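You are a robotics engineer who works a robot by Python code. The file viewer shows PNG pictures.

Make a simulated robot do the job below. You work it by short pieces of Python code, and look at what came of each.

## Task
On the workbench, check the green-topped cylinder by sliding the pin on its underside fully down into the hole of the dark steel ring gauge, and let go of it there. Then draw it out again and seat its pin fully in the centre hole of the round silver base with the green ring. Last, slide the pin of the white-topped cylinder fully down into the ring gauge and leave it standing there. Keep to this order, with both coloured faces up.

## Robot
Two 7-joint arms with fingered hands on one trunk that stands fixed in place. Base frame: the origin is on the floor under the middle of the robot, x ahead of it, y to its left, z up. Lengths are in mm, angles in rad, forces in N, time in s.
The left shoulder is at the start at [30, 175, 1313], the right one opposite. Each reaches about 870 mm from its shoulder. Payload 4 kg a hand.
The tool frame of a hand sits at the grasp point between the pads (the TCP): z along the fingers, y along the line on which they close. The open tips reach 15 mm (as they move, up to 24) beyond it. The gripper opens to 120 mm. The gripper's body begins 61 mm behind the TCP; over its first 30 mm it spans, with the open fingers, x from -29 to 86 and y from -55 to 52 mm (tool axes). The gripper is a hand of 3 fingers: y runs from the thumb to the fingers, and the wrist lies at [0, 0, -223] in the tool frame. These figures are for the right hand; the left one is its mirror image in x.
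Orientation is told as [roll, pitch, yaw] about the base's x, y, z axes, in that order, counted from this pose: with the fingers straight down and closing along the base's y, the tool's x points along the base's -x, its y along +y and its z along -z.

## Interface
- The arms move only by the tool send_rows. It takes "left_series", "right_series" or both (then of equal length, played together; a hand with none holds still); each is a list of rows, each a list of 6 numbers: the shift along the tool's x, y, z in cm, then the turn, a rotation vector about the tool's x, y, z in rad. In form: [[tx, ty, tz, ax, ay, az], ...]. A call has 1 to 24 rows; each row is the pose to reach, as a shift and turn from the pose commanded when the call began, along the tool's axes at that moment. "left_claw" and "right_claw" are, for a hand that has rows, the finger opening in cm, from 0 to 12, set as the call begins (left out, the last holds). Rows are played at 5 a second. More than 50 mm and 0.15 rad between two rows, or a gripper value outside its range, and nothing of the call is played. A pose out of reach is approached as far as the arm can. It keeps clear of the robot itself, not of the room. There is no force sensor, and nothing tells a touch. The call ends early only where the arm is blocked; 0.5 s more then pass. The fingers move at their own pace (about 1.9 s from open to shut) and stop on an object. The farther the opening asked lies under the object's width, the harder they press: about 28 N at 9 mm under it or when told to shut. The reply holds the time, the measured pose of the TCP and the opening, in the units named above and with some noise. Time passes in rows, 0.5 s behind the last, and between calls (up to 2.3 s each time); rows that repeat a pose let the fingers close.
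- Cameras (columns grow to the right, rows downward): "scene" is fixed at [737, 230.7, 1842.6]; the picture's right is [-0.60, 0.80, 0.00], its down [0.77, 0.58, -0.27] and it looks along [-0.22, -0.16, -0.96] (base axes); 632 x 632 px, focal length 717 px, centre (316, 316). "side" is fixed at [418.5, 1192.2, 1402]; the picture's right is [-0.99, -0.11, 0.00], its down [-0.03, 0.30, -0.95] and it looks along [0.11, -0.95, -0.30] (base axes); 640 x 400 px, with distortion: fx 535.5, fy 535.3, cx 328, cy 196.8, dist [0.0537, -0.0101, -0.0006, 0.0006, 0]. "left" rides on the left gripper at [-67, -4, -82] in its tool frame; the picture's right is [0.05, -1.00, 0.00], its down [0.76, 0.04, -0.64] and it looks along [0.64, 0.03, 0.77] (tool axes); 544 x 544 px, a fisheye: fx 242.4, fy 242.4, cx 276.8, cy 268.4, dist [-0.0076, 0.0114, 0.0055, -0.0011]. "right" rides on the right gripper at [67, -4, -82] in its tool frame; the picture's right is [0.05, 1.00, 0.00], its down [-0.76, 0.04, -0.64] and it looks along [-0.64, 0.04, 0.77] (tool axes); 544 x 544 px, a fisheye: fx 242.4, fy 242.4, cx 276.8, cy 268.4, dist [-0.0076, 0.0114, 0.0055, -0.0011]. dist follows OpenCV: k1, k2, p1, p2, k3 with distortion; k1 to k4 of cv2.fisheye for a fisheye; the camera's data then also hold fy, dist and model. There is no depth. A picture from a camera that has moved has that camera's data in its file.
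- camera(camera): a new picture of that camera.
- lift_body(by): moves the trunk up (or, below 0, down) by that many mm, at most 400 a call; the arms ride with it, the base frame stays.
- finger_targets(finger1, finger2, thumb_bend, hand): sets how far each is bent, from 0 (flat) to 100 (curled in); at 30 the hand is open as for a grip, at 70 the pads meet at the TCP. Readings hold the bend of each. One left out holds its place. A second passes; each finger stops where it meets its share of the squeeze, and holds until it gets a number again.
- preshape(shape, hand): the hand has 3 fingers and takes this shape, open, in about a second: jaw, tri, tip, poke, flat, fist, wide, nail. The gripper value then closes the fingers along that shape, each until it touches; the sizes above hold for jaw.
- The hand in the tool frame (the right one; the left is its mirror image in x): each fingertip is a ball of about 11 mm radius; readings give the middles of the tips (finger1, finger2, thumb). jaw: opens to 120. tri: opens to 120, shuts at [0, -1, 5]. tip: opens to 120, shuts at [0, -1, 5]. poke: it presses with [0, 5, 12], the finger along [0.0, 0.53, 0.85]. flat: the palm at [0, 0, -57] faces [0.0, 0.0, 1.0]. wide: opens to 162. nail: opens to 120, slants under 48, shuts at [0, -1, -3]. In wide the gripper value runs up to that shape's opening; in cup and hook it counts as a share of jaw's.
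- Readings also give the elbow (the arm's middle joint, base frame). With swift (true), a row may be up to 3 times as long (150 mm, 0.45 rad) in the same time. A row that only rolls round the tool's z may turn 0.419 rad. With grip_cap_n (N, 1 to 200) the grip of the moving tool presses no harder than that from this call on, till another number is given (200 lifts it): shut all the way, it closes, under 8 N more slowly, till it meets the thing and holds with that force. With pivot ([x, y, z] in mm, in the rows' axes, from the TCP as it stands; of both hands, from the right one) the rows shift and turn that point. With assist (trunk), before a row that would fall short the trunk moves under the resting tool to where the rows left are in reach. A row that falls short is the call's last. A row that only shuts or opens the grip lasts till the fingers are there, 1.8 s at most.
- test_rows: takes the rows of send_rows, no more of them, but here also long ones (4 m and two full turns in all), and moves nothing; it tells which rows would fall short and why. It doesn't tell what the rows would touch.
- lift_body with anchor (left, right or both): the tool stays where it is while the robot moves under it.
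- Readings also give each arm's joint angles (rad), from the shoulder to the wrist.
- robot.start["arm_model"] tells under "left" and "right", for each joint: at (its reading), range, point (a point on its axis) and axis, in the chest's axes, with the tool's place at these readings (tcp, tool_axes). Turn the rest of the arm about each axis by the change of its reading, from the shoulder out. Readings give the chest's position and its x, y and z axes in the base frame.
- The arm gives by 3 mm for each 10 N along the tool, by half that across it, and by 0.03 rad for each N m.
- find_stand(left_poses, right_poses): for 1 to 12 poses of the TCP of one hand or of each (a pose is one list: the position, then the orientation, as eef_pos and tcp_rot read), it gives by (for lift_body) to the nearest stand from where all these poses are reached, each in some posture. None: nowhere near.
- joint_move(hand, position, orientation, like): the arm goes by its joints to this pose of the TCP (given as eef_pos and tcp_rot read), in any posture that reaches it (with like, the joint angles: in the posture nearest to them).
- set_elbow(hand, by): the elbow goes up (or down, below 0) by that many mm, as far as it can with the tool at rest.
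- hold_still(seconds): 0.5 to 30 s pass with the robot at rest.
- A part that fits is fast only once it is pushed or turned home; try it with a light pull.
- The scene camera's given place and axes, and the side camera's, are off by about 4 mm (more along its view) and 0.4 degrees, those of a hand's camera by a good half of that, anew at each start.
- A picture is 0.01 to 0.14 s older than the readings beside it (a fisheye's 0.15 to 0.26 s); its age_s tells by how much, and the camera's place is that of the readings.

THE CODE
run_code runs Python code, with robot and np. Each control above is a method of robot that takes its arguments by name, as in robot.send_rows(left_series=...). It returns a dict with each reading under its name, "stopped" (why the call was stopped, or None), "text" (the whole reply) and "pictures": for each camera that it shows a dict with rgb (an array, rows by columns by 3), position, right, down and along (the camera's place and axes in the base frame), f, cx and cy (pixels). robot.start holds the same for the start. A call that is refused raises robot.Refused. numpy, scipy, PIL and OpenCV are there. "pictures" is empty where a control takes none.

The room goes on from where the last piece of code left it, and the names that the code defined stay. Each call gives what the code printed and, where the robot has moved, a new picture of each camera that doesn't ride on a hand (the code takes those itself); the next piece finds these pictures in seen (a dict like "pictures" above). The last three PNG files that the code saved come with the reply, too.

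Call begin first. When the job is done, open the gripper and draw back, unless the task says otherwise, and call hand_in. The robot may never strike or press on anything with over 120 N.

Request:
begin()

```text
The code runs in /workdir/runs/start0.
time_s: 0.0
left_eef_pos: [476.8, 342.1, 1158.3]
left_tcp_rot: [-0.001, 0.0, -0.001]
left_gripper_width: 120.0
left_shape: jaw
left_bend: [30.0, 30.0, 30.0]
left_fingertips: [[-14.9, 71.3, 5.6], [15.2, 71.1, 5.5], [0.1, -72.1, 2.7]]
left_joint angles: [0.197, 0.518, -0.124, 1.677, -0.358, 0.874, 1.491]
left_elbow: [220.4, 307.9, 1555.4]
right_eef_pos: [512.8, -67.9, 1201.4]
right_tcp_rot: [0.0, 0.0, -0.001]
right_gripper_width: 119.9
right_shape: jaw
right_bend: [30.0, 30.0, 30.0]
right_fingertips: [[15.0, 70.0, 5.2], [-15.2, 69.9, 5.5], [0.9, -71.4, 2.6]]
right_joint angles: [-0.066, 0.714, 0.318, 1.562, -0.613, 1.098, -0.908]
right_elbow: [273.1, -226.8, 1538.0]
trunk travel left (down, up): [-375.0, 165.0]
chest position: [1.2, -0.9, 1314.4]
chest axes: [[1.0, 0.0, -0.0004], [0.0, 1.0, 0.0], [0.0004, 0.0, 1.0]]
at 0 s; pictures: scene, side
```

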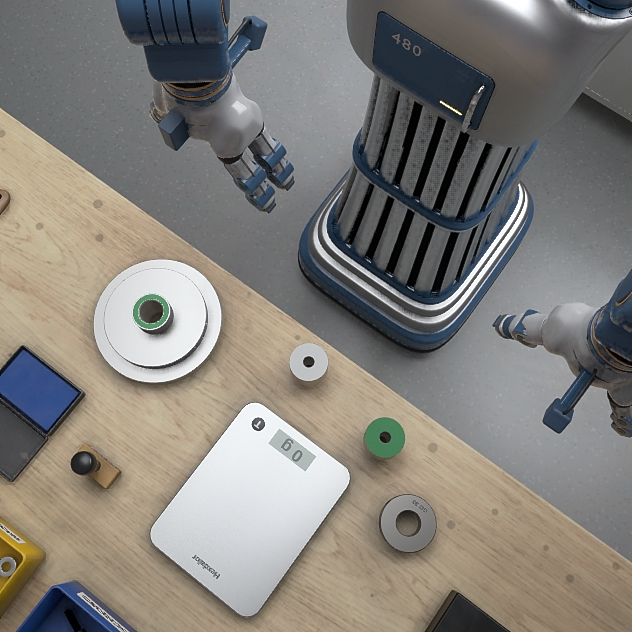

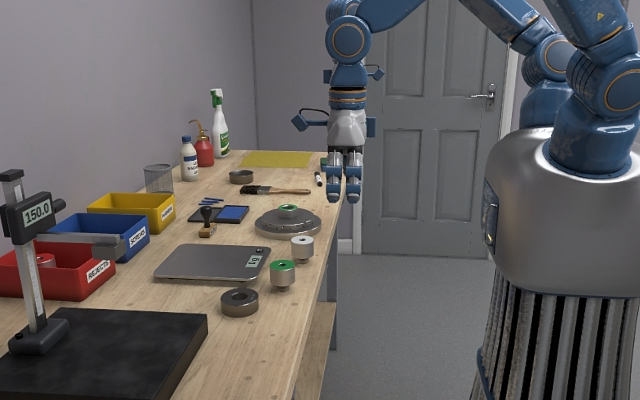

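```python
import numpy as np, cv2
from PIL import Image
print(robot.start.keys())
for k,v in robot.start['pictures'].items():
    print(k,{a:b for a,b in v.items() if a!='rgb'})
print(robot.start['arm_model'])
P={}
for c in ['left','right','scene','side']:
    r=robot.camera(camera=c)
    P[c]=r['pictures'][c]
    print(c,{a:b for a,b in P[c].items() if a!='rgb'})
Image.fromarray(np.hstack([P['left']['rgb'],P['right']['rgb']])).save('a.png')
Image.fromarray(P['scene']['rgb'][240:580,70:460]).resize((1170,1020),Image.LANCZOS).save('b.png')
Image.fromarray(P['side']['rgb'][180:330,190:350]).resize((1120,1050),Image.LANCZOS).save('c.png')
```

```text
dict_keys(['stopped', 'text', 'time_s', 'left_eef_pos', 'left_tcp_rot', 'left_gripper_width', 'left_shape', 'left_bend', 'left_fingertips', 'left_joint angles', 'left_elbow', 'right_eef_pos', 'right_tcp_rot', 'right_gripper_width', 'right_shape', 'right_bend', 'right_fingertips', 'right_joint angles', 'right_elbow', 'trunk travel left (down, up)', 'chest position', 'chest axes', 'pictures', 'arm_model'])
scene {'position': array([ 737. ,  230.7, 1842.6]), 'right': array([-0.5991,  0.8007,  0.    ]), 'down': array([ 0.7702,  0.5762, -0.2734]), 'along': array([-0.2189, -0.1638, -0.9619]), 'f': 717.1, 'cx': 316.0, 'cy': 316.0, 'age_s': 0.097}
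right {'position': array([ 445.3,  -70.8, 1283.7]), 'right': array([-0.0523,  0.9986,  0.0012]), 'down': array([0.7645, 0.0392, 0.6434]), 'along': array([ 0.6426,  0.0345, -0.7654]), 'f': 242.4, 'cx': 276.8, 'cy': 268.4, 'fy': 242.4, 'dist': array([-0.0076,  0.0114,  0.0055, -0.0011]), 'model': 'fisheye', 'age_s': 0.189}
left {'position': array([ 543.9,  337.3, 1241.8]), 'right': array([-0.0545, -0.9985,  0.0017]), 'down': array([-0.7643,  0.0428,  0.6434]), 'along': array([-0.6425,  0.0337, -0.7655]), 'f': 242.4, 'cx': 276.8, 'cy': 268.4, 'fy': 242.4, 'dist': array([-0.0076,  0.0114,  0.0055, -0.0011]), 'model': 'fisheye', 'age_s': 0.249}
side {'position': array([ 418.5, 1192.2, 1402. ]), 'right': array([-0.9936, -0.1126,  0.    ]), 'down': array([-0.0339,  0.2988, -0.9537]), 'along': array([ 0.1074, -0.9477, -0.3007]), 'f': 535.5, 'cx': 328.0, 'cy': 196.8, 'fy': 535.3, 'dist': array([ 0.0537, -0.0101, -0.0006,  0.0006,  0.    ]), 'model': 'radial', 'age_s': 0.069}
{'left': {'at': [0.19722, 0.51854, -0.12374, 1.67691, -0.35814, 0.87458, 1.48999], 'range': [[-2.25147, 2.25147], [-1.46608, 2.05949], [-2.56563, 2.56563], [0.03491, 2.56563], [-2.86234, 2.86234], [-2.00713, 2.00713], [-3.00197, 3.00197]], 'point': [[29.5, 120.1, -150.1], [29.4, 174.9, 0.2], [77.9, 213.8, 78.4], [220.6, 308.2, 240.5], [316.4, 328.6, 203.4], [476.2, 341.5, 69.5], [476.3, 341.5, -0.5]], 'axis': [[-0.0004, 0.3429, 0.9394], [-0.1959, 0.9212, -0.3363], [-0.4857, -0.3891, -0.7828], [-0.2996, 0.9154, -0.2691], [-0.7652, -0.062, 0.6409], [-0.0808, 0.9967, 0.0], [-0.0006, 0.0, 1.0]], 'slides': [False, False, False, False, False, False, False], 'tcp': [476.4, 341.5, -153.1], 'tool_axes': [[-1.0, -0.0001, -0.0006], [-0.0001, 1.0, 0.0], [0.0006, 0.0, -1.0]]}, 'right': {'at': [-0.0658, 0.71454, 0.318, 1.56172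, -0.61226, 1.09851, -0.90705], 'range': [[-2.25147, 2.25147], [-1.46608, 2.05949], [-2.56563, 2.56563], [0.03491, 2.56563], [-2.86234, 2.86234], [-2.00713, 2.00713], [-3.00197, 3.00197]], 'point': [[29.5, -120.2, -150.1], [29.4, -175.1, 0.2], [94.7, -196.9, 72.6], [272.0, -228.0, 224.8], [364.2, -182.1, 206.3], [510.8, -67.4, 111.4], [510.8, -67.4, 41.4]], 'axis': [[0.0004, 0.3429, -0.9394], [-0.066, 0.9373, 0.3422], [0.6535, -0.2186, 0.7247], [-0.2985, 0.8054, 0.5121], [0.7015, 0.5489, -0.4545], [-0.6162, 0.7876, 0.0001], [0.0003, 0.0004, -1.0]], 'slides': [False, False, False, False, False, False, False], 'tcp': [510.8, -67.3, -111.2], 'tool_axes': [[-1.0, -0.0001, -0.0003], [-0.0001, 1.0, 0.0004], [0.0003, 0.0004, -1.0]]}}
left {'position': array([ 543.9,  337.3, 1241.8]), 'right': array([-0.0545, -0.9985,  0.0017]), 'down': array([-0.7643,  0.0428,  0.6434]), 'along': array([-0.6425,  0.0337, -0.7655]), 'f': 242.4, 'cx': 276.8, 'cy': 268.4, 'fy': 242.4, 'dist': array([-0.0076,  0.0114,  0.0055, -0.0011]), 'model': 'fisheye', 'age_s': 0.249}
right {'position': array([ 445.3,  -70.8, 1283.7]), 'right': array([-0.0523,  0.9986,  0.0012]), 'down': array([0.7645, 0.0392, 0.6434]), 'along': array([ 0.6426,  0.0345, -0.7654]), 'f': 242.4, 'cx': 276.8, 'cy': 268.4, 'fy': 242.4, 'dist': array([-0.0076,  0.0114,  0.0055, -0.0011]), 'model': 'fisheye', 'age_s': 0.189}
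scene {'position': array([ 737. ,  230.7, 1842.6]), 'right': array([-0.5991,  0.8007,  0.    ]), 'down': array([ 0.7702,  0.5762, -0.2734]), 'along': array([-0.2189, -0.1638, -0.9619]), 'f': 717.1, 'cx': 316.0, 'cy': 316.0, 'age_s': 0.097}
side {'position': array([ 418.5, 1192.2, 1402. ]), 'right': array([-0.9936, -0.1126,  0.    ]), 'down': array([-0.0339,  0.2988, -0.9537]), 'along': array([ 0.1074, -0.9477, -0.3007]), 'f': 535.5, 'cx': 328.0, 'cy': 196.8, 'fy': 535.3, 'dist': array([ 0.0537, -0.0101, -0.0006,  0.0006,  0.    ]), 'model': 'radial', 'age_s': 0.069}
at 0 s; pictures: a.png, b.png, c.png
```

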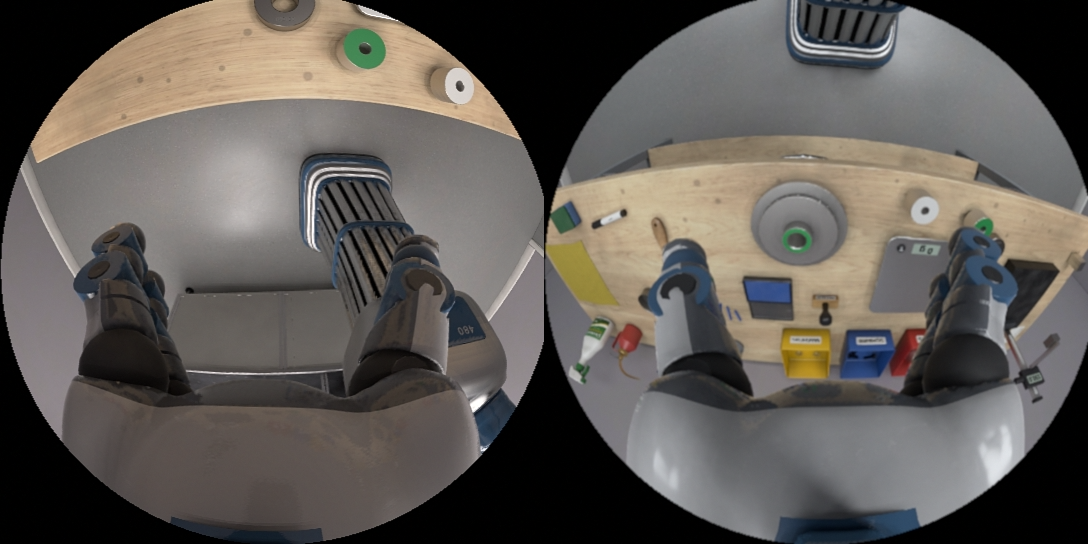

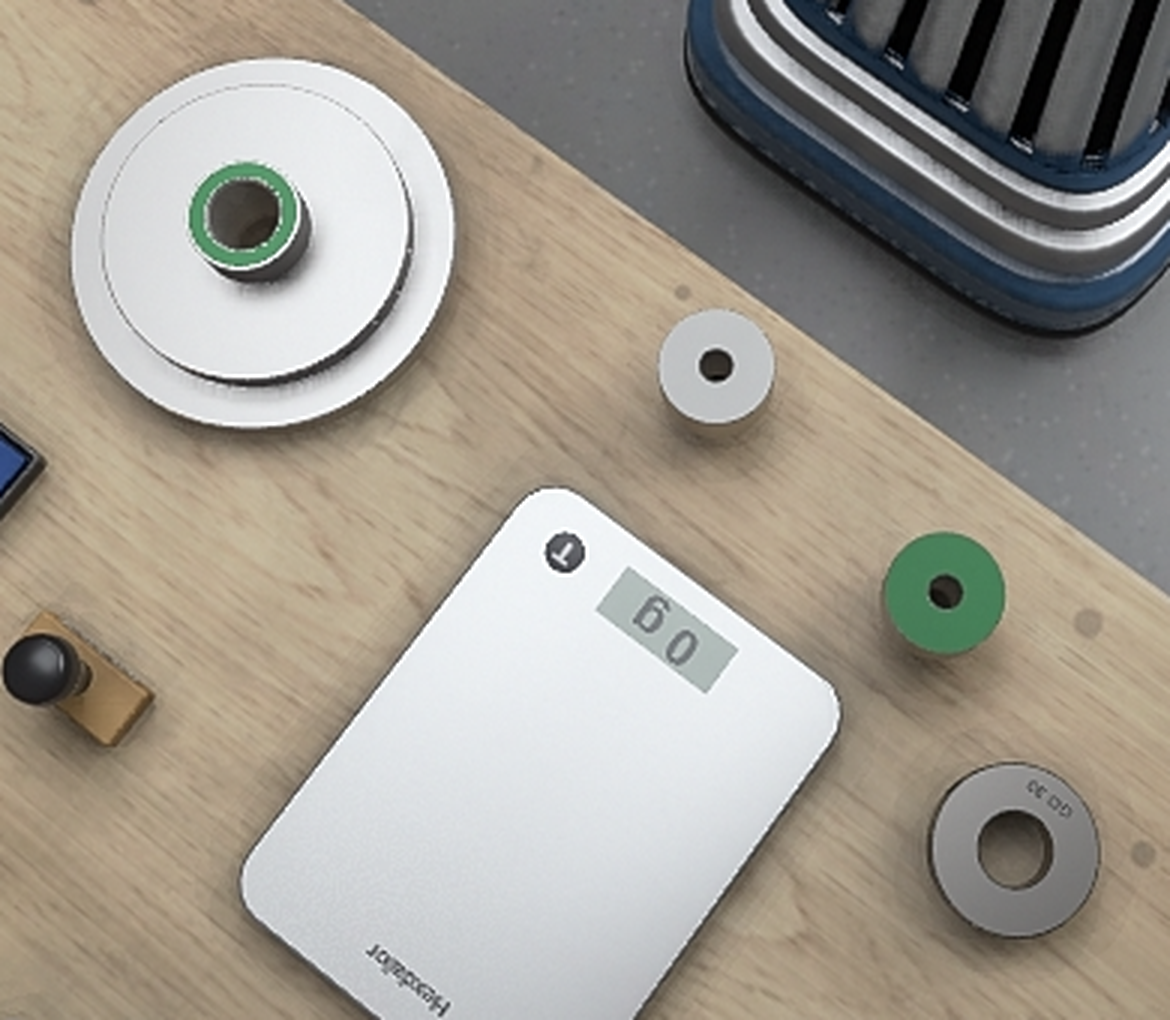

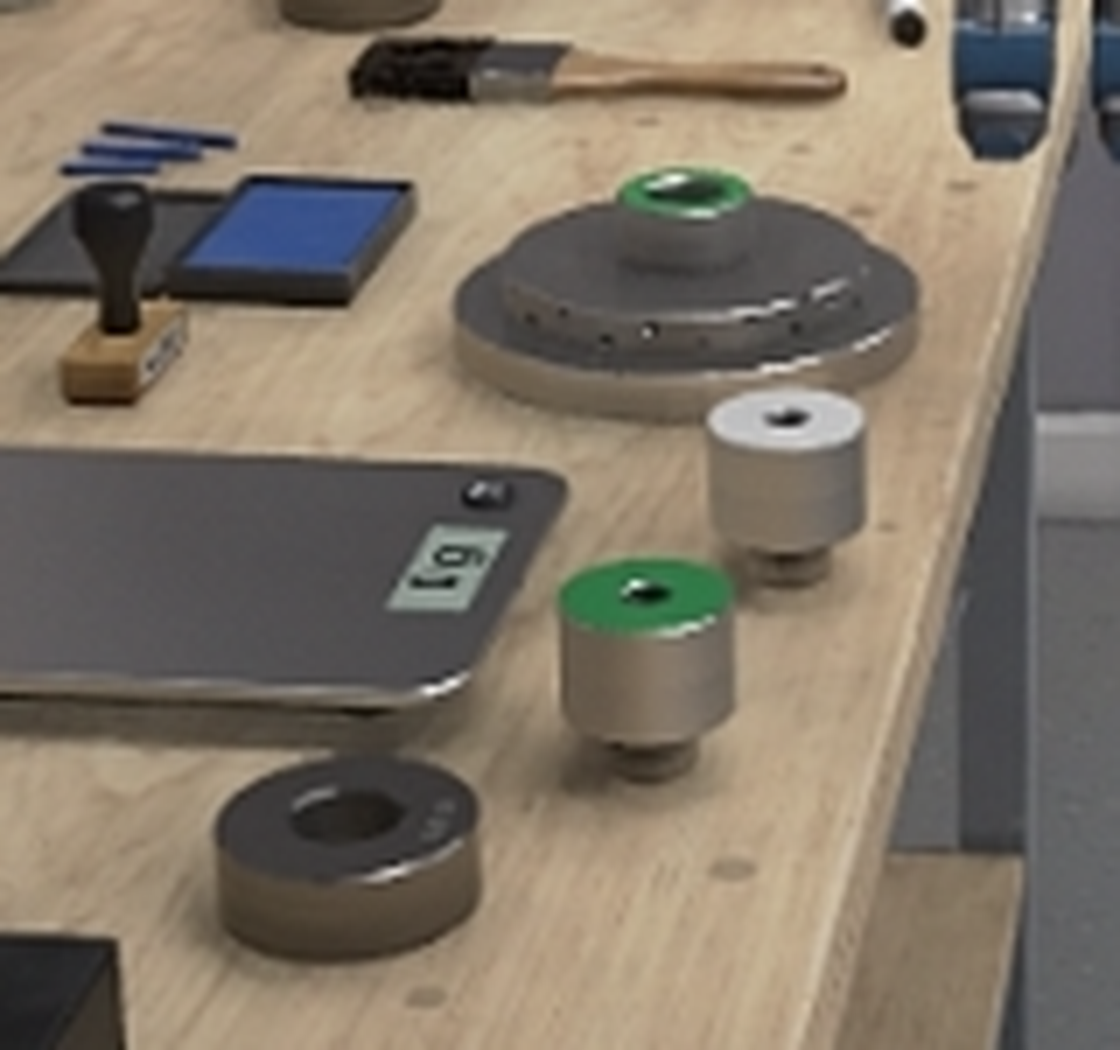

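```python
from scipy.spatial.transform import Rotation as Rot
from scipy.optimize import least_squares
def camR(c):
    M=np.array([c['right'],c['down'],c['along']],float)
    u,s,vt=np.linalg.svd(M); return u@vt
def Kmat(c): return np.array([[c['f'],0,c['cx']],[0,c.get('fy',c['f']),c['cy']],[0,0,1.]])
def proj(c,X):
    X=np.atleast_2d(np.asarray(X,float)); Y=(X-c['position'])@camR(c).T
    m=c.get('model')
    if m=='fisheye':
        r=np.hypot(Y[:,0],Y[:,1]); th=np.arctan2(r,Y[:,2]); k=c['dist']
        td=th*(1+k[0]*th**2+k[1]*th**4+k[2]*th**6+k[3]*th**8)
        s=td/np.maximum(r,1e-9)
        return np.c_[c['cx']+c['f']*Y[:,0]*s,c['cy']+c['fy']*Y[:,1]*s]
    x=Y[:,0]/Y[:,2]; y=Y[:,1]/Y[:,2]
    if m=='radial':
        k1,k2,p1,p2,k3=c['dist']; r2=x*x+y*y; g=1+k1*r2+k2*r2**2+k3*r2**3
        x,y=x*g+2*p1*x*y+p2*(r2+2*x*x), y*g+p1*(r2+2*y*y)+2*p2*x*y
    return np.c_[c['cx']+c['f']*x,c['cy']+c.get('fy',c['f'])*y]
def ray(c,uv):
    uv=np.atleast_2d(np.asarray(uv,float)); m=c.get('model')
    x=(uv[:,0]-c['cx'])/c['f']; y=(uv[:,1]-c['cy'])/c.get('fy',c['f'])
    if m=='fisheye':
        td=np.hypot(x,y); th=td.copy(); k=c['dist']
        for _ in range(20): th=td/(1+k[0]*th**2+k[1]*th**4+k[2]*th**6+k[3]*th**8)
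        s=np.sin(th)/np.maximum(td,1e-9); d=np.c_[x*s,y*s,np.cos(th)]
    else:
        if m=='radial':
            q=cv2.undistortPoints(uv.reshape(-1,1,2),Kmat(c),np.array(c['dist'])).reshape(-1,2); x,y=q[:,0],q[:,1]
        d=np.c_[x,y,np.ones_like(x)]; d/=np.linalg.norm(d,axis=1)[:,None]
    return d@camR(c)
def onz(c,uv,z):
    d=ray(c,uv); t=(z-c['position'][2])/d[:,2]; return c['position']+d*t[:,None]
def tri(obs):
    A=np.zeros((3,3)); b=np.zeros(3)
    for c,uv in obs:
        d=ray(c,uv)[0]; M=np.eye(3)-np.outer(d,d); A+=M; b+=M@c['position']
    X=np.linalg.solve(A,b)
    return X,[np.round(proj(c,X)[0]-uv,1) for c,uv in obs]
np.set_printoptions(precision=2,suppress=True,linewidth=160)
sc=lambda u,v:(70+(u+.5)/3-.5,240+(v+.5)/3-.5)
sd=lambda u,v:(190+(u+.5)/7-.5,180+(v+.5)/7-.5)
print('green',tri([(P['scene'],sc(945,592)),(P['side'],sd(647,594)),(P['left'],(364.5,48))]))
print('white',tri([(P['scene'],sc(716,365)),(P['side'],sd(786,418)),(P['left'],(459.5,86)),(P['right'],(925-544,210))]))
print('gauge',tri([(P['scene'],sc(1015,849)),(P['side'],sd(348,817))]))
print('base',tri([(P['scene'],sc(244,214)),(P['side'],sd(685,190)),(P['right'],(797-544,239))]))
print('knot',tri([(P['scene'],sc(1088,623)),(P['side'],sd(733,869)),(P['left'],(308,76))]))
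print('knot',tri([(P['scene'],sc(1143,853)),(P['side'],sd(425,996)),(P['left'],(247,32))]))
```

```text
green (array([611.34, 239.93, 957.15]), [array([-1.1,  2.1]), array([ 3.2, -0.1]), array([-0.7, -2.9])])
white (array([592.09, 105.6 , 955.36]), [array([-2.9,  1.3]), array([3.4, 0.7]), array([ 0.7, -3.2]), array([1.7, 0.3])])
gauge (array([676.88, 324.4 , 928.72]), [array([-1.2,  4. ]), array([ 2.7, -0.3])])
base (array([661.77, -94.72, 961.03]), [array([-3.4,  1.5]), array([3. , 0.9]), array([1.6, 2.5])])
knot (array([577.86, 297.04, 904.46]), [array([-1.4,  1.9]), array([ 3.3, -0.4]), array([-1.2, -2.2])])
knot (array([643.6 , 369.52, 903.4 ]), [array([-1.7,  2.8]), array([3.9, 0. ]), array([-1.3, -1.9])])
at 0 s; pictures: none, as the robot has not moved
```

```python
R0=np.diag([-1.,1,-1])
def rpy2R(rpy): return Rot.from_euler('xyz',rpy).as_matrix()@R0
def R2rpy(R): return Rot.from_matrix(R@R0).as_euler('xyz')
rs=[robot.camera(camera='left') for _ in range(6)]
print(rs[0].keys())
for r in rs: print(r['time_s'],r['left_eef_pos'],r['left_tcp_rot'],r['pictures']['left']['position'],r['pictures']['left']['along'])
print(rs[0]['text'])
print('hg top',tri([(P['side'],(11,175)),(P['right'],(1038-544,398))]))
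print('hg base',onz(P['side'],(40,335),950))
print('plate',onz(P['scene'],(454,591),945),onz(P['side'],(207,315),945))
for yaw in [0,-0.4,0.4]:
    print(yaw,robot.find_stand(left_poses=[[611,240,945,0,0,yaw],[592,105,945,0,0,yaw],[677,324,950,0,0,yaw],[662,-95,980,0,0,yaw]])['text'])
```

```text
dict_keys(['stopped', 'text', 'taken', 'pictures'])
Traceback (most recent call last):
  File "code3", line 7, in <module>
    for r in rs: print(r['time_s'],r['left_eef_pos'],r['left_tcp_rot'],r['pictures']['left']['position'],r['pictures']['left']['along'])
                       ~^^^^^^^^^^
KeyError: 'time_s'
at 0 s; pictures: none, as the robot has not moved
```

```python
for r in rs: print(r['taken'],r['pictures']['left']['position'],r['pictures']['left']['along']*100)
print(rs[0]['text'])
print('hg top',tri([(P['side'],(11,175)),(P['right'],(1038-544,398))]))
print('hg base',onz(P['side'],(40,335),950))
print('plate',onz(P['scene'],(454,591),945),onz(P['side'],(207,315),945))
for yaw in [0,-0.4,0.4]:
    print(yaw,robot.find_stand(left_poses=[[611,240,945,0,0,yaw],[592,105,945,0,0,yaw],[677,324,950,0,0,yaw],[662,-95,980,0,0,yaw]])['text'])
```

```text
[ 543.9  337.3 1241.8] [-64.25   3.37 -76.55]
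 [ 543.9  337.3 1241.8] [-64.25   3.37 -76.55]
 [ 543.9  337.3 1241.8] [-64.25   3.37 -76.55]
 [ 543.9  337.3 1241.8] [-64.25   3.37 -76.55]
 [ 543.9  337.3 1241.8] [-64.25   3.37 -76.55]
 [ 543.9  337.3 1241.8] [-64.25   3.37 -76.55]
taken
hg top (array([ 930.82,  525.33, 1203.06]), [array([0.8, 2.1]), array([0.1, 1.1])])
hg base [[938.41 516.42 950.  ]]
plate [[704.33 408.47 945.  ]] [[708.15 425.15 945.  ]]
0 by: None
-0.4 by: None
0.4 by: None
at 0 s; pictures: scene, side
```

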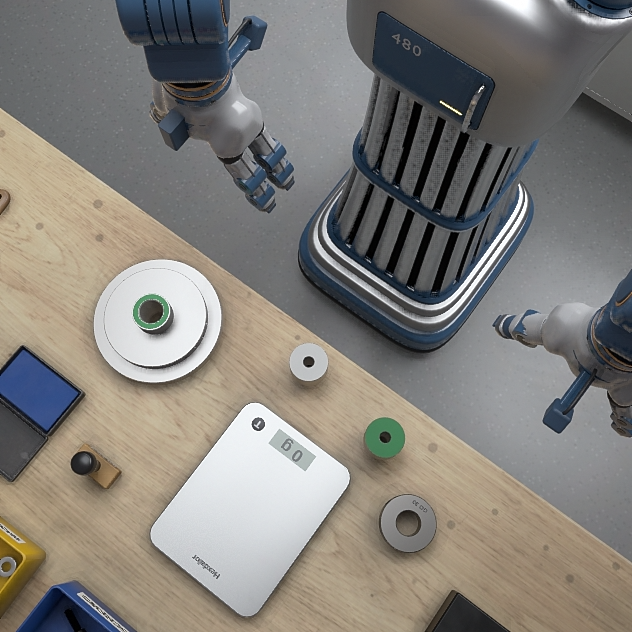

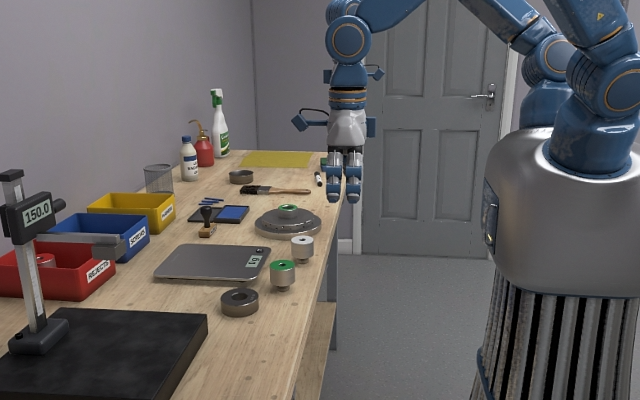

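```python
def Rlean(t,psi,flip=True):
    t=np.radians(t); psi=np.radians(psi)
    z=np.array([np.sin(t)*np.cos(psi),np.sin(t)*np.sin(psi),-np.cos(t)])
    x=np.array([np.cos(t)*np.cos(psi),np.cos(t)*np.sin(psi),np.sin(t)])*(1 if flip else -1)
    return np.c_[x,np.cross(z,x),z]
for t in [15,20,25]:
    ps=[[611,240,945,*R2rpy(Rlean(t,0))],[592,105,945,*R2rpy(Rlean(t,0))],[677,324,950,*R2rpy(Rlean(t,0))],[662,-95,980,*R2rpy(Rlean(t,-20))],[662,-95,1050,*R2rpy(Rlean(t,-20))]]
    print(t,robot.find_stand(left_poses=[[float(a) for a in p] for p in ps])['text'])
for i in range(6):
    r=robot.hold_still(seconds=0.5)
    print(r['time_s'],r['left_eef_pos'],r['left_tcp_rot'],r['right_eef_pos'],r['right_tcp_rot'],r['chest position'],robot.camera(camera='left')['pictures']['left']['position'])
print(r['text'])
```

```text
15 by: None
20 by: None
25 by: None
0.5 [476.8, 342.2, 1158.4] [-0.001, 0.0, -0.001] [512.7, -67.9, 1201.3] [0.0, 0.0, -0.001] [1.2, -1.0, 1314.4] [ 543.9  337.4 1241.9]
1.0 [476.8, 342.1, 1158.4] [-0.001, 0.0, -0.001] [512.8, -67.9, 1201.4] [0.0, 0.0, -0.001] [1.2, -1.0, 1314.4] [ 543.9  337.3 1241.8]
1.5 [476.8, 342.1, 1158.4] [-0.001, 0.0, -0.001] [512.8, -67.9, 1201.4] [0.0, 0.0, -0.001] [1.2, -1.0, 1314.4] [ 543.9  337.3 1241.8]
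2.0 [476.8, 342.1, 1158.4] [-0.001, 0.0, -0.001] [512.8, -67.9, 1201.4] [0.0, 0.0, -0.001] [1.2, -1.0, 1314.4] [ 543.9  337.3 1241.8]
2.5 [476.8, 342.1, 1158.3] [-0.001, 0.0, -0.001] [512.8, -67.9, 1201.4] [0.0, 0.0, -0.001] [1.2, -1.0, 1314.4] [ 543.9  337.3 1241.8]
3.1 [476.8, 342.1, 1158.4] [-0.001, 0.0, -0.001] [512.8, -67.9, 1201.4] [0.0, 0.0, -0.001] [1.2, -1.0, 1314.4] [ 543.9  337.3 1241.8]
time_s: 3.1
left_eef_pos: [476.8, 342.1, 1158.4]
left_tcp_rot: [-0.001, 0.0, -0.001]
left_gripper_width: 120.0
left_shape: jaw
left_bend: [30.0, 30.0, 30.0]
left_fingertips: [[-14.9, 71.3, 5.6], [15.2, 71.1, 5.5], [0.1, -72.1, 2.7]]
left_joint angles: [0.197, 0.518, -0.124, 1.677, -0.358, 0.874, 1.491]
left_elbow: [220.4, 307.9, 1555.4]
right_eef_pos: [512.8, -67.9, 1201.4]
right_tcp_rot: [0.0, 0.0, -0.001]
right_gripper_width: 119.9
right_shape: jaw
right_bend: [30.0, 30.0, 30.0]
right_fingertips: [[15.0, 70.0, 5.2], [-15.2, 69.9, 5.5], [0.9, -71.4, 2.6]]
right_joint angles: [-0.066, 0.714, 0.318, 1.562, -0.613, 1.098, -0.908]
right_elbow: [273.1, -226.8, 1538.0]
trunk travel left (down, up): [-375.0, 165.0]
chest position: [1.2, -1.0, 1314.4]
chest axes: [[1.0, 0.0, -0.0004], [0.0, 1.0, 0.0], [0.0004, 0.0, 1.0]]
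at 3 s; pictures: scene, side
```

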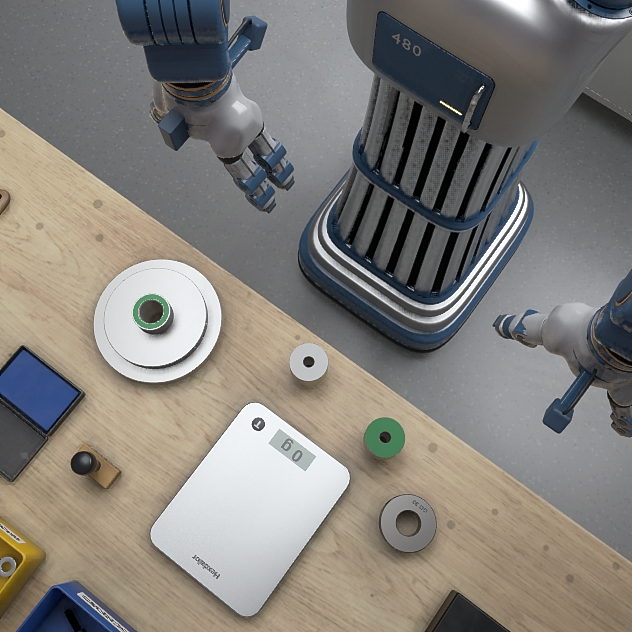

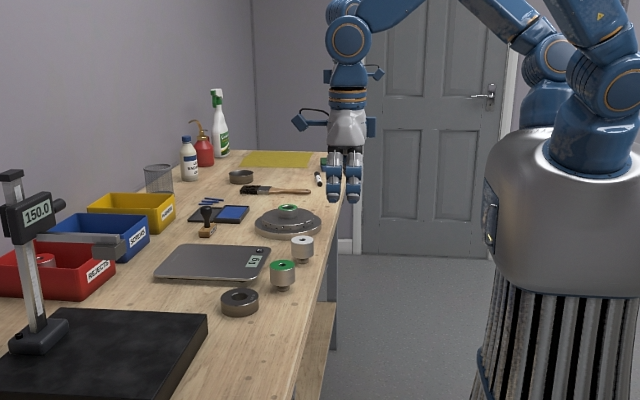

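```python
def fs(p,R,hand='left'):
    q=[[float(a) for a in [*p,*R2rpy(R)]]]
    return robot.find_stand(**{hand+'_poses':q})['text']
for nm,p,psi in [('green',[611,240,945],0),('white',[592,105,945],0),('gauge',[677,324,950],10),('base',[662,-95,980],-22)]:
    for flip in [True,False]:
        print(nm,flip,[(t,fs(p,Rlean(t,psi,flip))) for t in [0,10,15,20,25,30,40]])
```

```text
green True [(0, 'by: -100.0'), (10, 'by: -100.0'), (15, 'by: -100.0'), (20, 'by: -100.0'), (25, 'by: 0.0'), (30, 'by: 0.0'), (40, 'by: 0.0')]
green False [(0, 'by: -100.0'), (10, 'by: -100.0'), (15, 'by: -100.0'), (20, 'by: -100.0'), (25, 'by: 0.0'), (30, 'by: 0.0'), (40, 'by: 0.0')]
white True [(0, 'by: -100.0'), (10, 'by: -100.0'), (15, 'by: -100.0'), (20, 'by: 0.0'), (25, 'by: 0.0'), (30, 'by: 0.0'), (40, 'by: 0.0')]
white False [(0, 'by: -100.0'), (10, 'by: -100.0'), (15, 'by: -100.0'), (20, 'by: 0.0'), (25, 'by: 0.0'), (30, 'by: 0.0'), (40, 'by: 0.0')]
gauge True [(0, 'by: None'), (10, 'by: None'), (15, 'by: -100.0'), (20, 'by: -100.0'), (25, 'by: -100.0'), (30, 'by: -100.0'), (40, 'by: -200.0')]
gauge False [(0, 'by: None'), (10, 'by: None'), (15, 'by: -100.0'), (20, 'by: -100.0'), (25, 'by: -100.0'), (30, 'by: -100.0'), (40, 'by: -200.0')]
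base True [(0, 'by: None'), (10, 'by: None'), (15, 'by: None'), (20, 'by: None'), (25, 'by: None'), (30, 'by: None'), (40, 'by: 100.0')]
base False [(0, 'by: None'), (10, 'by: None'), (15, 'by: None'), (20, 'by: None'), (25, 'by: None'), (30, 'by: None'), (40, 'by: 100.0')]
at 3 s; pictures: scene, side
```

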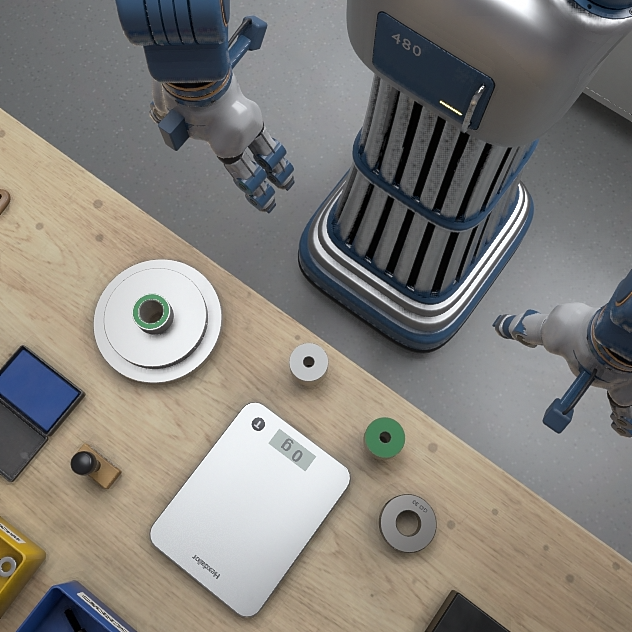

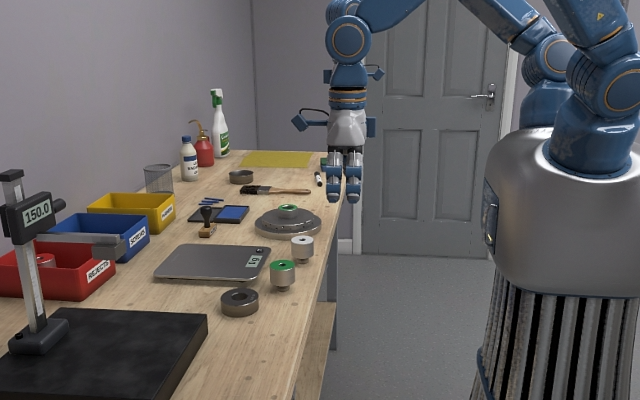

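```python
CMD={h:[np.array(robot.start[h+'_eef_pos'],float),rpy2R(robot.start[h+'_tcp_rot'])] for h in ['left','right']}
LAST=r
def meas(h,r=None):
    r=r or LAST
    return np.array(r[h+'_eef_pos'],float),rpy2R(r[h+'_tcp_rot'])
def mkrows(h,poses):
    p0,Rr=CMD[h]
    return [[float(a) for a in [*(Rr.T@(p-p0)/10),*Rot.from_matrix(Rr.T@R).as_rotvec()]] for p,R in poses]
def interp(p0,Ra,p1,Rb,step,rstep):
    rv=Rot.from_matrix(Ra.T@Rb).as_rotvec()
    n=max(1,int(np.ceil(np.linalg.norm(p1-p0)/step-1e-6)),int(np.ceil(np.linalg.norm(rv)/rstep-1e-6)))
    return [(p0+(p1-p0)*i/n,Ra@Rot.from_rotvec(rv*i/n).as_matrix()) for i in range(1,n+1)]
def err(h):
    p,R=meas(h); return p-CMD[h][0],Rot.from_matrix(R@CMD[h][1].T).as_rotvec()*1000
def play(h,poses,claw=None,quiet=False,**kw):
    global LAST
    for i in range(0,len(poses),24):
        ch=poses[i:i+24]; a={h+'_series':mkrows(h,ch)}
        if claw is not None and i==0: a[h+'_claw']=claw
        LAST=robot.send_rows(**a,**kw)
        CMD[h]=[ch[-1][0].copy(),ch[-1][1].copy()]
        if LAST['stopped']:
            print('STOPPED',LAST['stopped'],LAST['text']); raise RuntimeError('stopped')
    if not quiet:
        e=err(h); print(h,'t',LAST['time_s'],'pos',LAST[h+'_eef_pos'],'err',e[0],'mrad',e[1],'w',LAST[h+'_gripper_width'],'chest z',LAST['chest position'][2])
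    return LAST
def move(h,p=None,R=None,step=25,rstep=0.1,hold=1,**kw):
    p=CMD[h][0] if p is None else np.array(p,float); R=CMD[h][1] if R is None else R
    ps=interp(*CMD[h],p,R,step,rstep); ps+=[ps[-1]]*hold
    return play(h,ps,**kw)
def test(h,p,R):
    return robot.test_rows(**{h+'_series':mkrows(h,interp(*CMD[h],np.array(p,float),R,60,0.3))})['text']
def settle(s=0.5):
    global LAST
    LAST=robot.hold_still(seconds=s); return LAST
SH=[]
def snap(c,tag=''):
    p=dict(robot.camera(camera=c)['pictures'][c]); p['cam']=c; p['tag']=tag
    if c in CMD: p['tp'],p['tR']=meas(c)
    SH.append(p); p['id']=len(SH)-1
    return p
move('right',[480,-330,1230])
LAST=robot.lift_body(by=-130); print(LAST['text'])
```

```text
right t 5.8 pos [478.8, -328.5, 1229.3] err [-1.2  1.5 -0.7] mrad [0. 1. 0.] w 119.9 chest z 1314.4
time_s: 8.0
left_eef_pos: [475.9, 341.7, 1030.6]
left_tcp_rot: [-0.001, 0.0, -0.001]
left_gripper_width: 120.0
left_shape: jaw
left_bend: [30.0, 30.0, 30.0]
left_fingertips: [[-14.9, 71.3, 5.6], [15.2, 71.1, 5.5], [0.1, -72.1, 2.7]]
left_joint angles: [0.197, 0.518, -0.124, 1.677, -0.358, 0.873, 1.489]
left_elbow: [220.0, 308.3, 1423.4]
right_eef_pos: [478.6, -328.3, 1099.5]
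right_tcp_rot: [0.0, 0.0, -0.001]
right_gripper_width: 119.9
right_shape: jaw
right_bend: [30.0, 30.0, 30.0]
right_fingertips: [[15.0, 70.0, 5.2], [-15.2, 69.9, 5.5], [0.9, -71.4, 2.6]]
right_joint angles: [0.422, 0.431, 0.281, 1.62, -0.522, 1.103, -1.501]
right_elbow: [187.8, -331.1, 1433.6]
trunk travel left (down, up): [-245.0, 295.0]
chest position: [0.7, 1.0, 1183.9]
chest axes: [[1.0, 0.0, -0.0003], [0.0, 1.0, 0.0], [0.0003, 0.0, 1.0]]
at 8 s; pictures: scene, side
```

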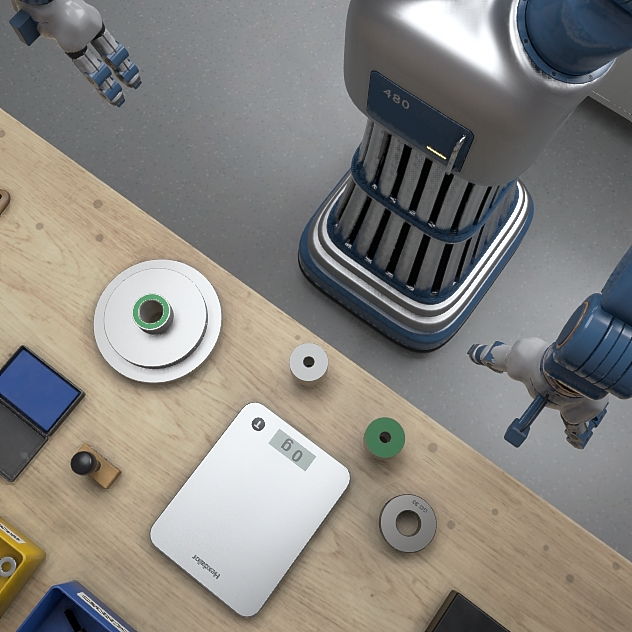

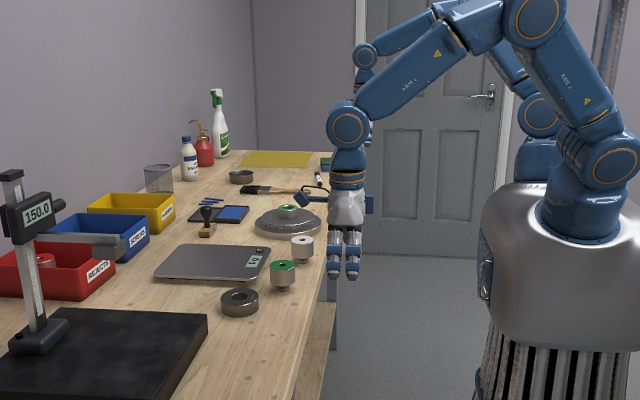

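```python
for h in CMD: CMD[h][0]=CMD[h][0]+[0,0,-130]
move('left',[470,320,1050],rpy2R([0,0,-np.pi/2]),rstep=0.14,hold=0)
move('left',[470,300,1050],rpy2R([0,0,-np.pi+0.001]),rstep=0.14,hold=0)
print(LAST['left_joint angles'])
move('left',[560,280,1050],Rlean(22,0))
print(LAST['left_joint angles'],LAST['left_elbow'])
settle(); s=snap('left'); Image.fromarray(s['rgb']).resize((1088,1088),Image.LANCZOS).save('a.png')
for t in [15,18,20,22,25]:
    print(t,fs([662,-95,980],Rlean(t,-22)),fs([662,-95,1030],Rlean(t,-22)))
print(test('left',[662,-95,1030],Rlean(22,-22)))
```

```text
left t 10.8 pos [470.1, 320.5, 1051.9] err [0.1 0.5 1.9] mrad [-1.    4.    0.79] w 120.0 chest z 1183.8
left t 13.7 pos [470.9, 299.5, 1051.2] err [ 0.9 -0.5  1.2] mrad [ 1.   -2.   -4.59] w 120.0 chest z 1183.0
[0.557, 0.504, 0.483, 1.747, -0.696, 1.012, -1.304]
left t 15.0 pos [560.8, 280.5, 1050.7] err [0.8 0.5 0.7] mrad [ 1.85 -3.03  0.34] w 120.0 chest z 1182.9
[0.504, 0.548, 0.456, 1.758, -0.935, 0.62, -1.087] [213.1, 343.7, 1403.8]
15 by: None by: None
18 by: None by: None
20 by: 0.0 by: None
22 by: 0.0 by: 0.0
25 by: 0.0 by: 0.0
every row is in reach
left fingertips at the last pose, as now bent (base frame): [[625.0, -157.0, 1021.0], [651.0, -167.0, 1032.0], [691.0, -29.0, 1028.0]]
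at 15 s; pictures: scene, side, a.png
```

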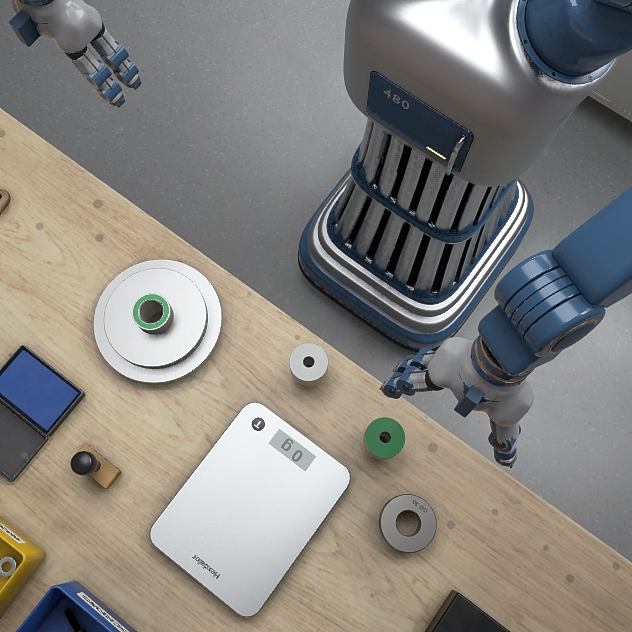

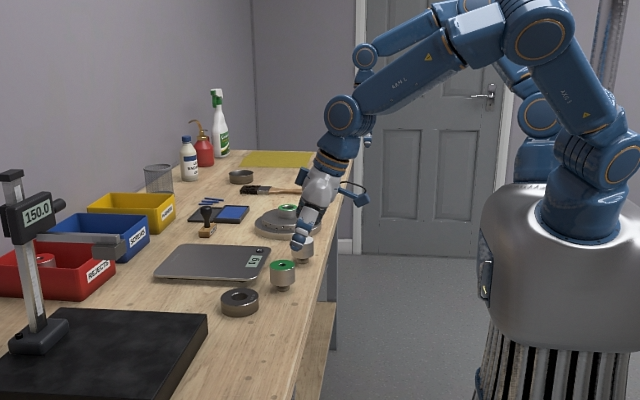

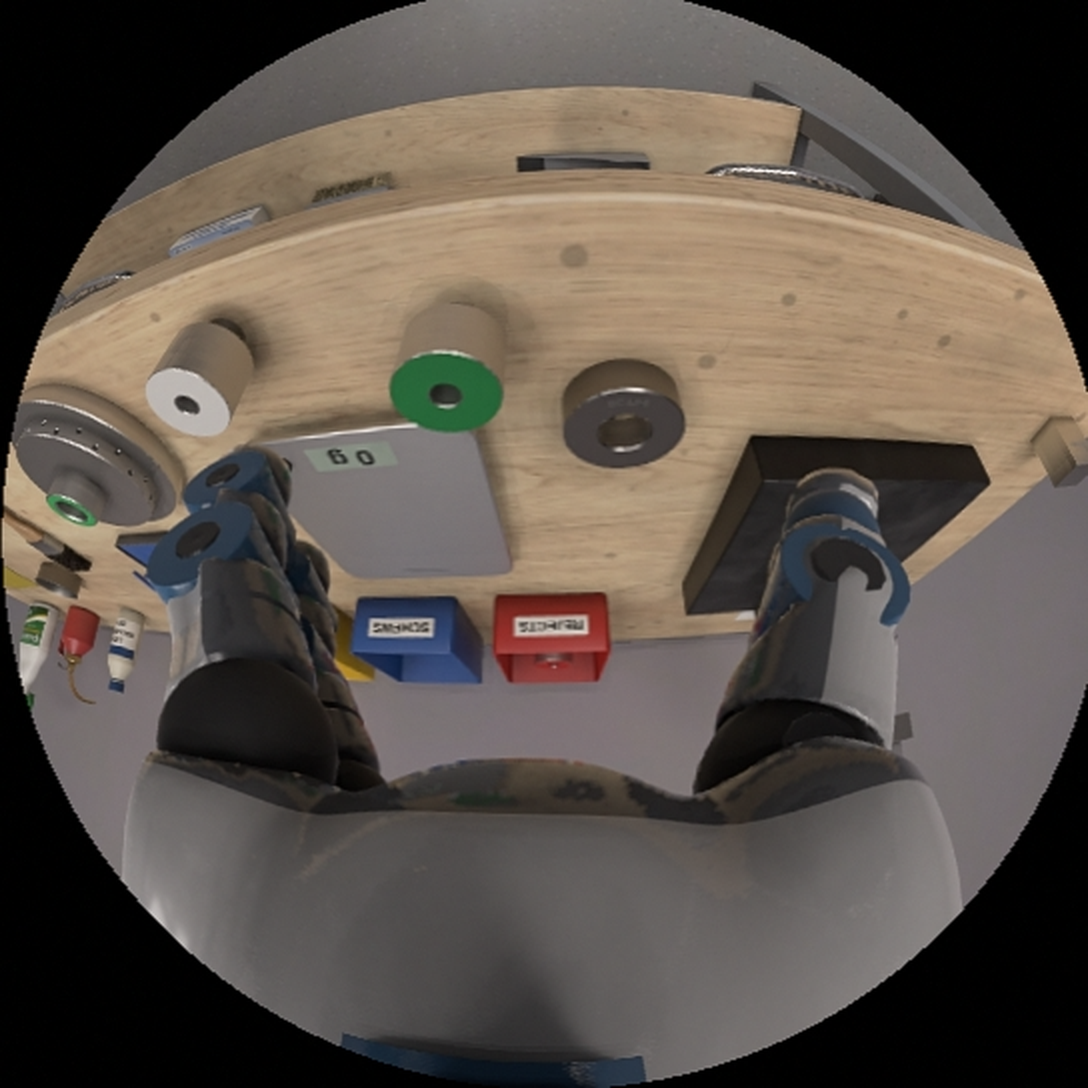

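```python
def snap(c,tag=''):
    p=dict(robot.camera(camera=c)['pictures'][c]); p['cam']=c; p['tag']=tag
    if c in CMD:
        p['tp'],p['tR']=meas(c); p['cp'],p['cR']=CMD[c][0].copy(),CMD[c][1].copy(); p['q']=LAST[c+'_joint angles']
    SH.append(p); p['id']=len(SH)-1
    return p
SH[0]['cp'],SH[0]['cR']=CMD['left'][0].copy(),CMD['left'][1].copy(); SH[0]['q']=LAST['left_joint angles']
def show(ss,fn='a.png',k=1,cols=3):
    ims=[np.array(Image.fromarray(s['rgb'][::-1,::-1]).resize((int(544*k),int(544*k)),Image.LANCZOS)) for s in ss]
    while len(ims)%cols: ims.append(ims[0]*0)
    Image.fromarray(np.vstack([np.hstack(ims[i:i+cols]) for i in range(0,len(ims),cols)])).save(fn)
ss=[]
for p,t,psi in [([620,320,1010],22,0),([677,324,990],22,0),([690,300,1040],22,20),([640,240,1020],10,0),([600,240,1005],22,0),([560,240,1000],22,0),([580,170,1020],22,25),([570,105,1005],22,0),([600,60,1030],15,-20),([600,-60,1030],22,-22),([640,-87,1010],22,-22),([662,-95,1025],22,-22)]:
    move('left',p,Rlean(t,psi),hold=2); settle(); ss.append(snap('left'))
show(ss[:6],'a.png'); show(ss[6:],'b.png')
```

```text
left t 16.8 pos [620.8, 318.3, 1009.3] err [ 0.8 -1.7 -0.7] mrad [-0.   -3.03 -0.41] w 120.0 chest z 1182.9
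left t 18.4 pos [678.0, 325.1, 990.2] err [1.  1.1 0.2] mrad [ 0.93 -1.03  0.78] w 120.0 chest z 1182.9
left t 20.5 pos [689.5, 299.3, 1041.1] err [-0.5 -0.7  1.1] mrad [-3.13 -2.24  1.03] w 120.0 chest z 1182.9
left t 22.5 pos [640.7, 239.5, 1021.1] err [ 0.7 -0.5  1.1] mrad [ 5.91  0.53 -0.55] w 120.0 chest z 1182.9
left t 24.4 pos [600.9, 240.2, 1006.8] err [0.9 0.2 1.8] mrad [-0.93  1.97  3.22] w 120.0 chest z 1184.7
left t 25.7 pos [561.5, 241.0, 1001.8] err [1.5 1.  1.8] mrad [0.93 1.97 1.97] w 120.0 chest z 1184.7
left t 27.8 pos [580.8, 169.8, 1019.9] err [ 0.8 -0.2 -0.1] mrad [ 1.28 -0.54  5.64] w 120.0 chest z 1184.7
left t 29.7 pos [570.8, 104.7, 1007.1] err [ 0.8 -0.3  2.1] mrad [ 4.64 -1.03  2.47] w 120.0 chest z 1182.3
left t 31.5 pos [600.7, 58.8, 1031.8] err [ 0.7 -1.2  1.8] mrad [ 0.17  6.11 -2.04] w 120.0 chest z 1182.4
left t 33.6 pos [598.3, -61.9, 1029.8] err [-1.7 -1.9 -0.2] mrad [-1.84  2.87 -0.74] w 120.0 chest z 1182.4
left t 35.3 pos [640.1, -88.9, 1010.4] err [ 0.1 -1.9  0.4] mrad [-1.84  2.87 -0.74] w 120.0 chest z 1182.4
left t 36.9 pos [662.7, -95.0, 1025.1] err [0.7 0.  0.1] mrad [-1.84  2.87 -1.74] w 120.0 chest z 1182.4
at 37 s; pictures: scene, side, a.png, b.png
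```

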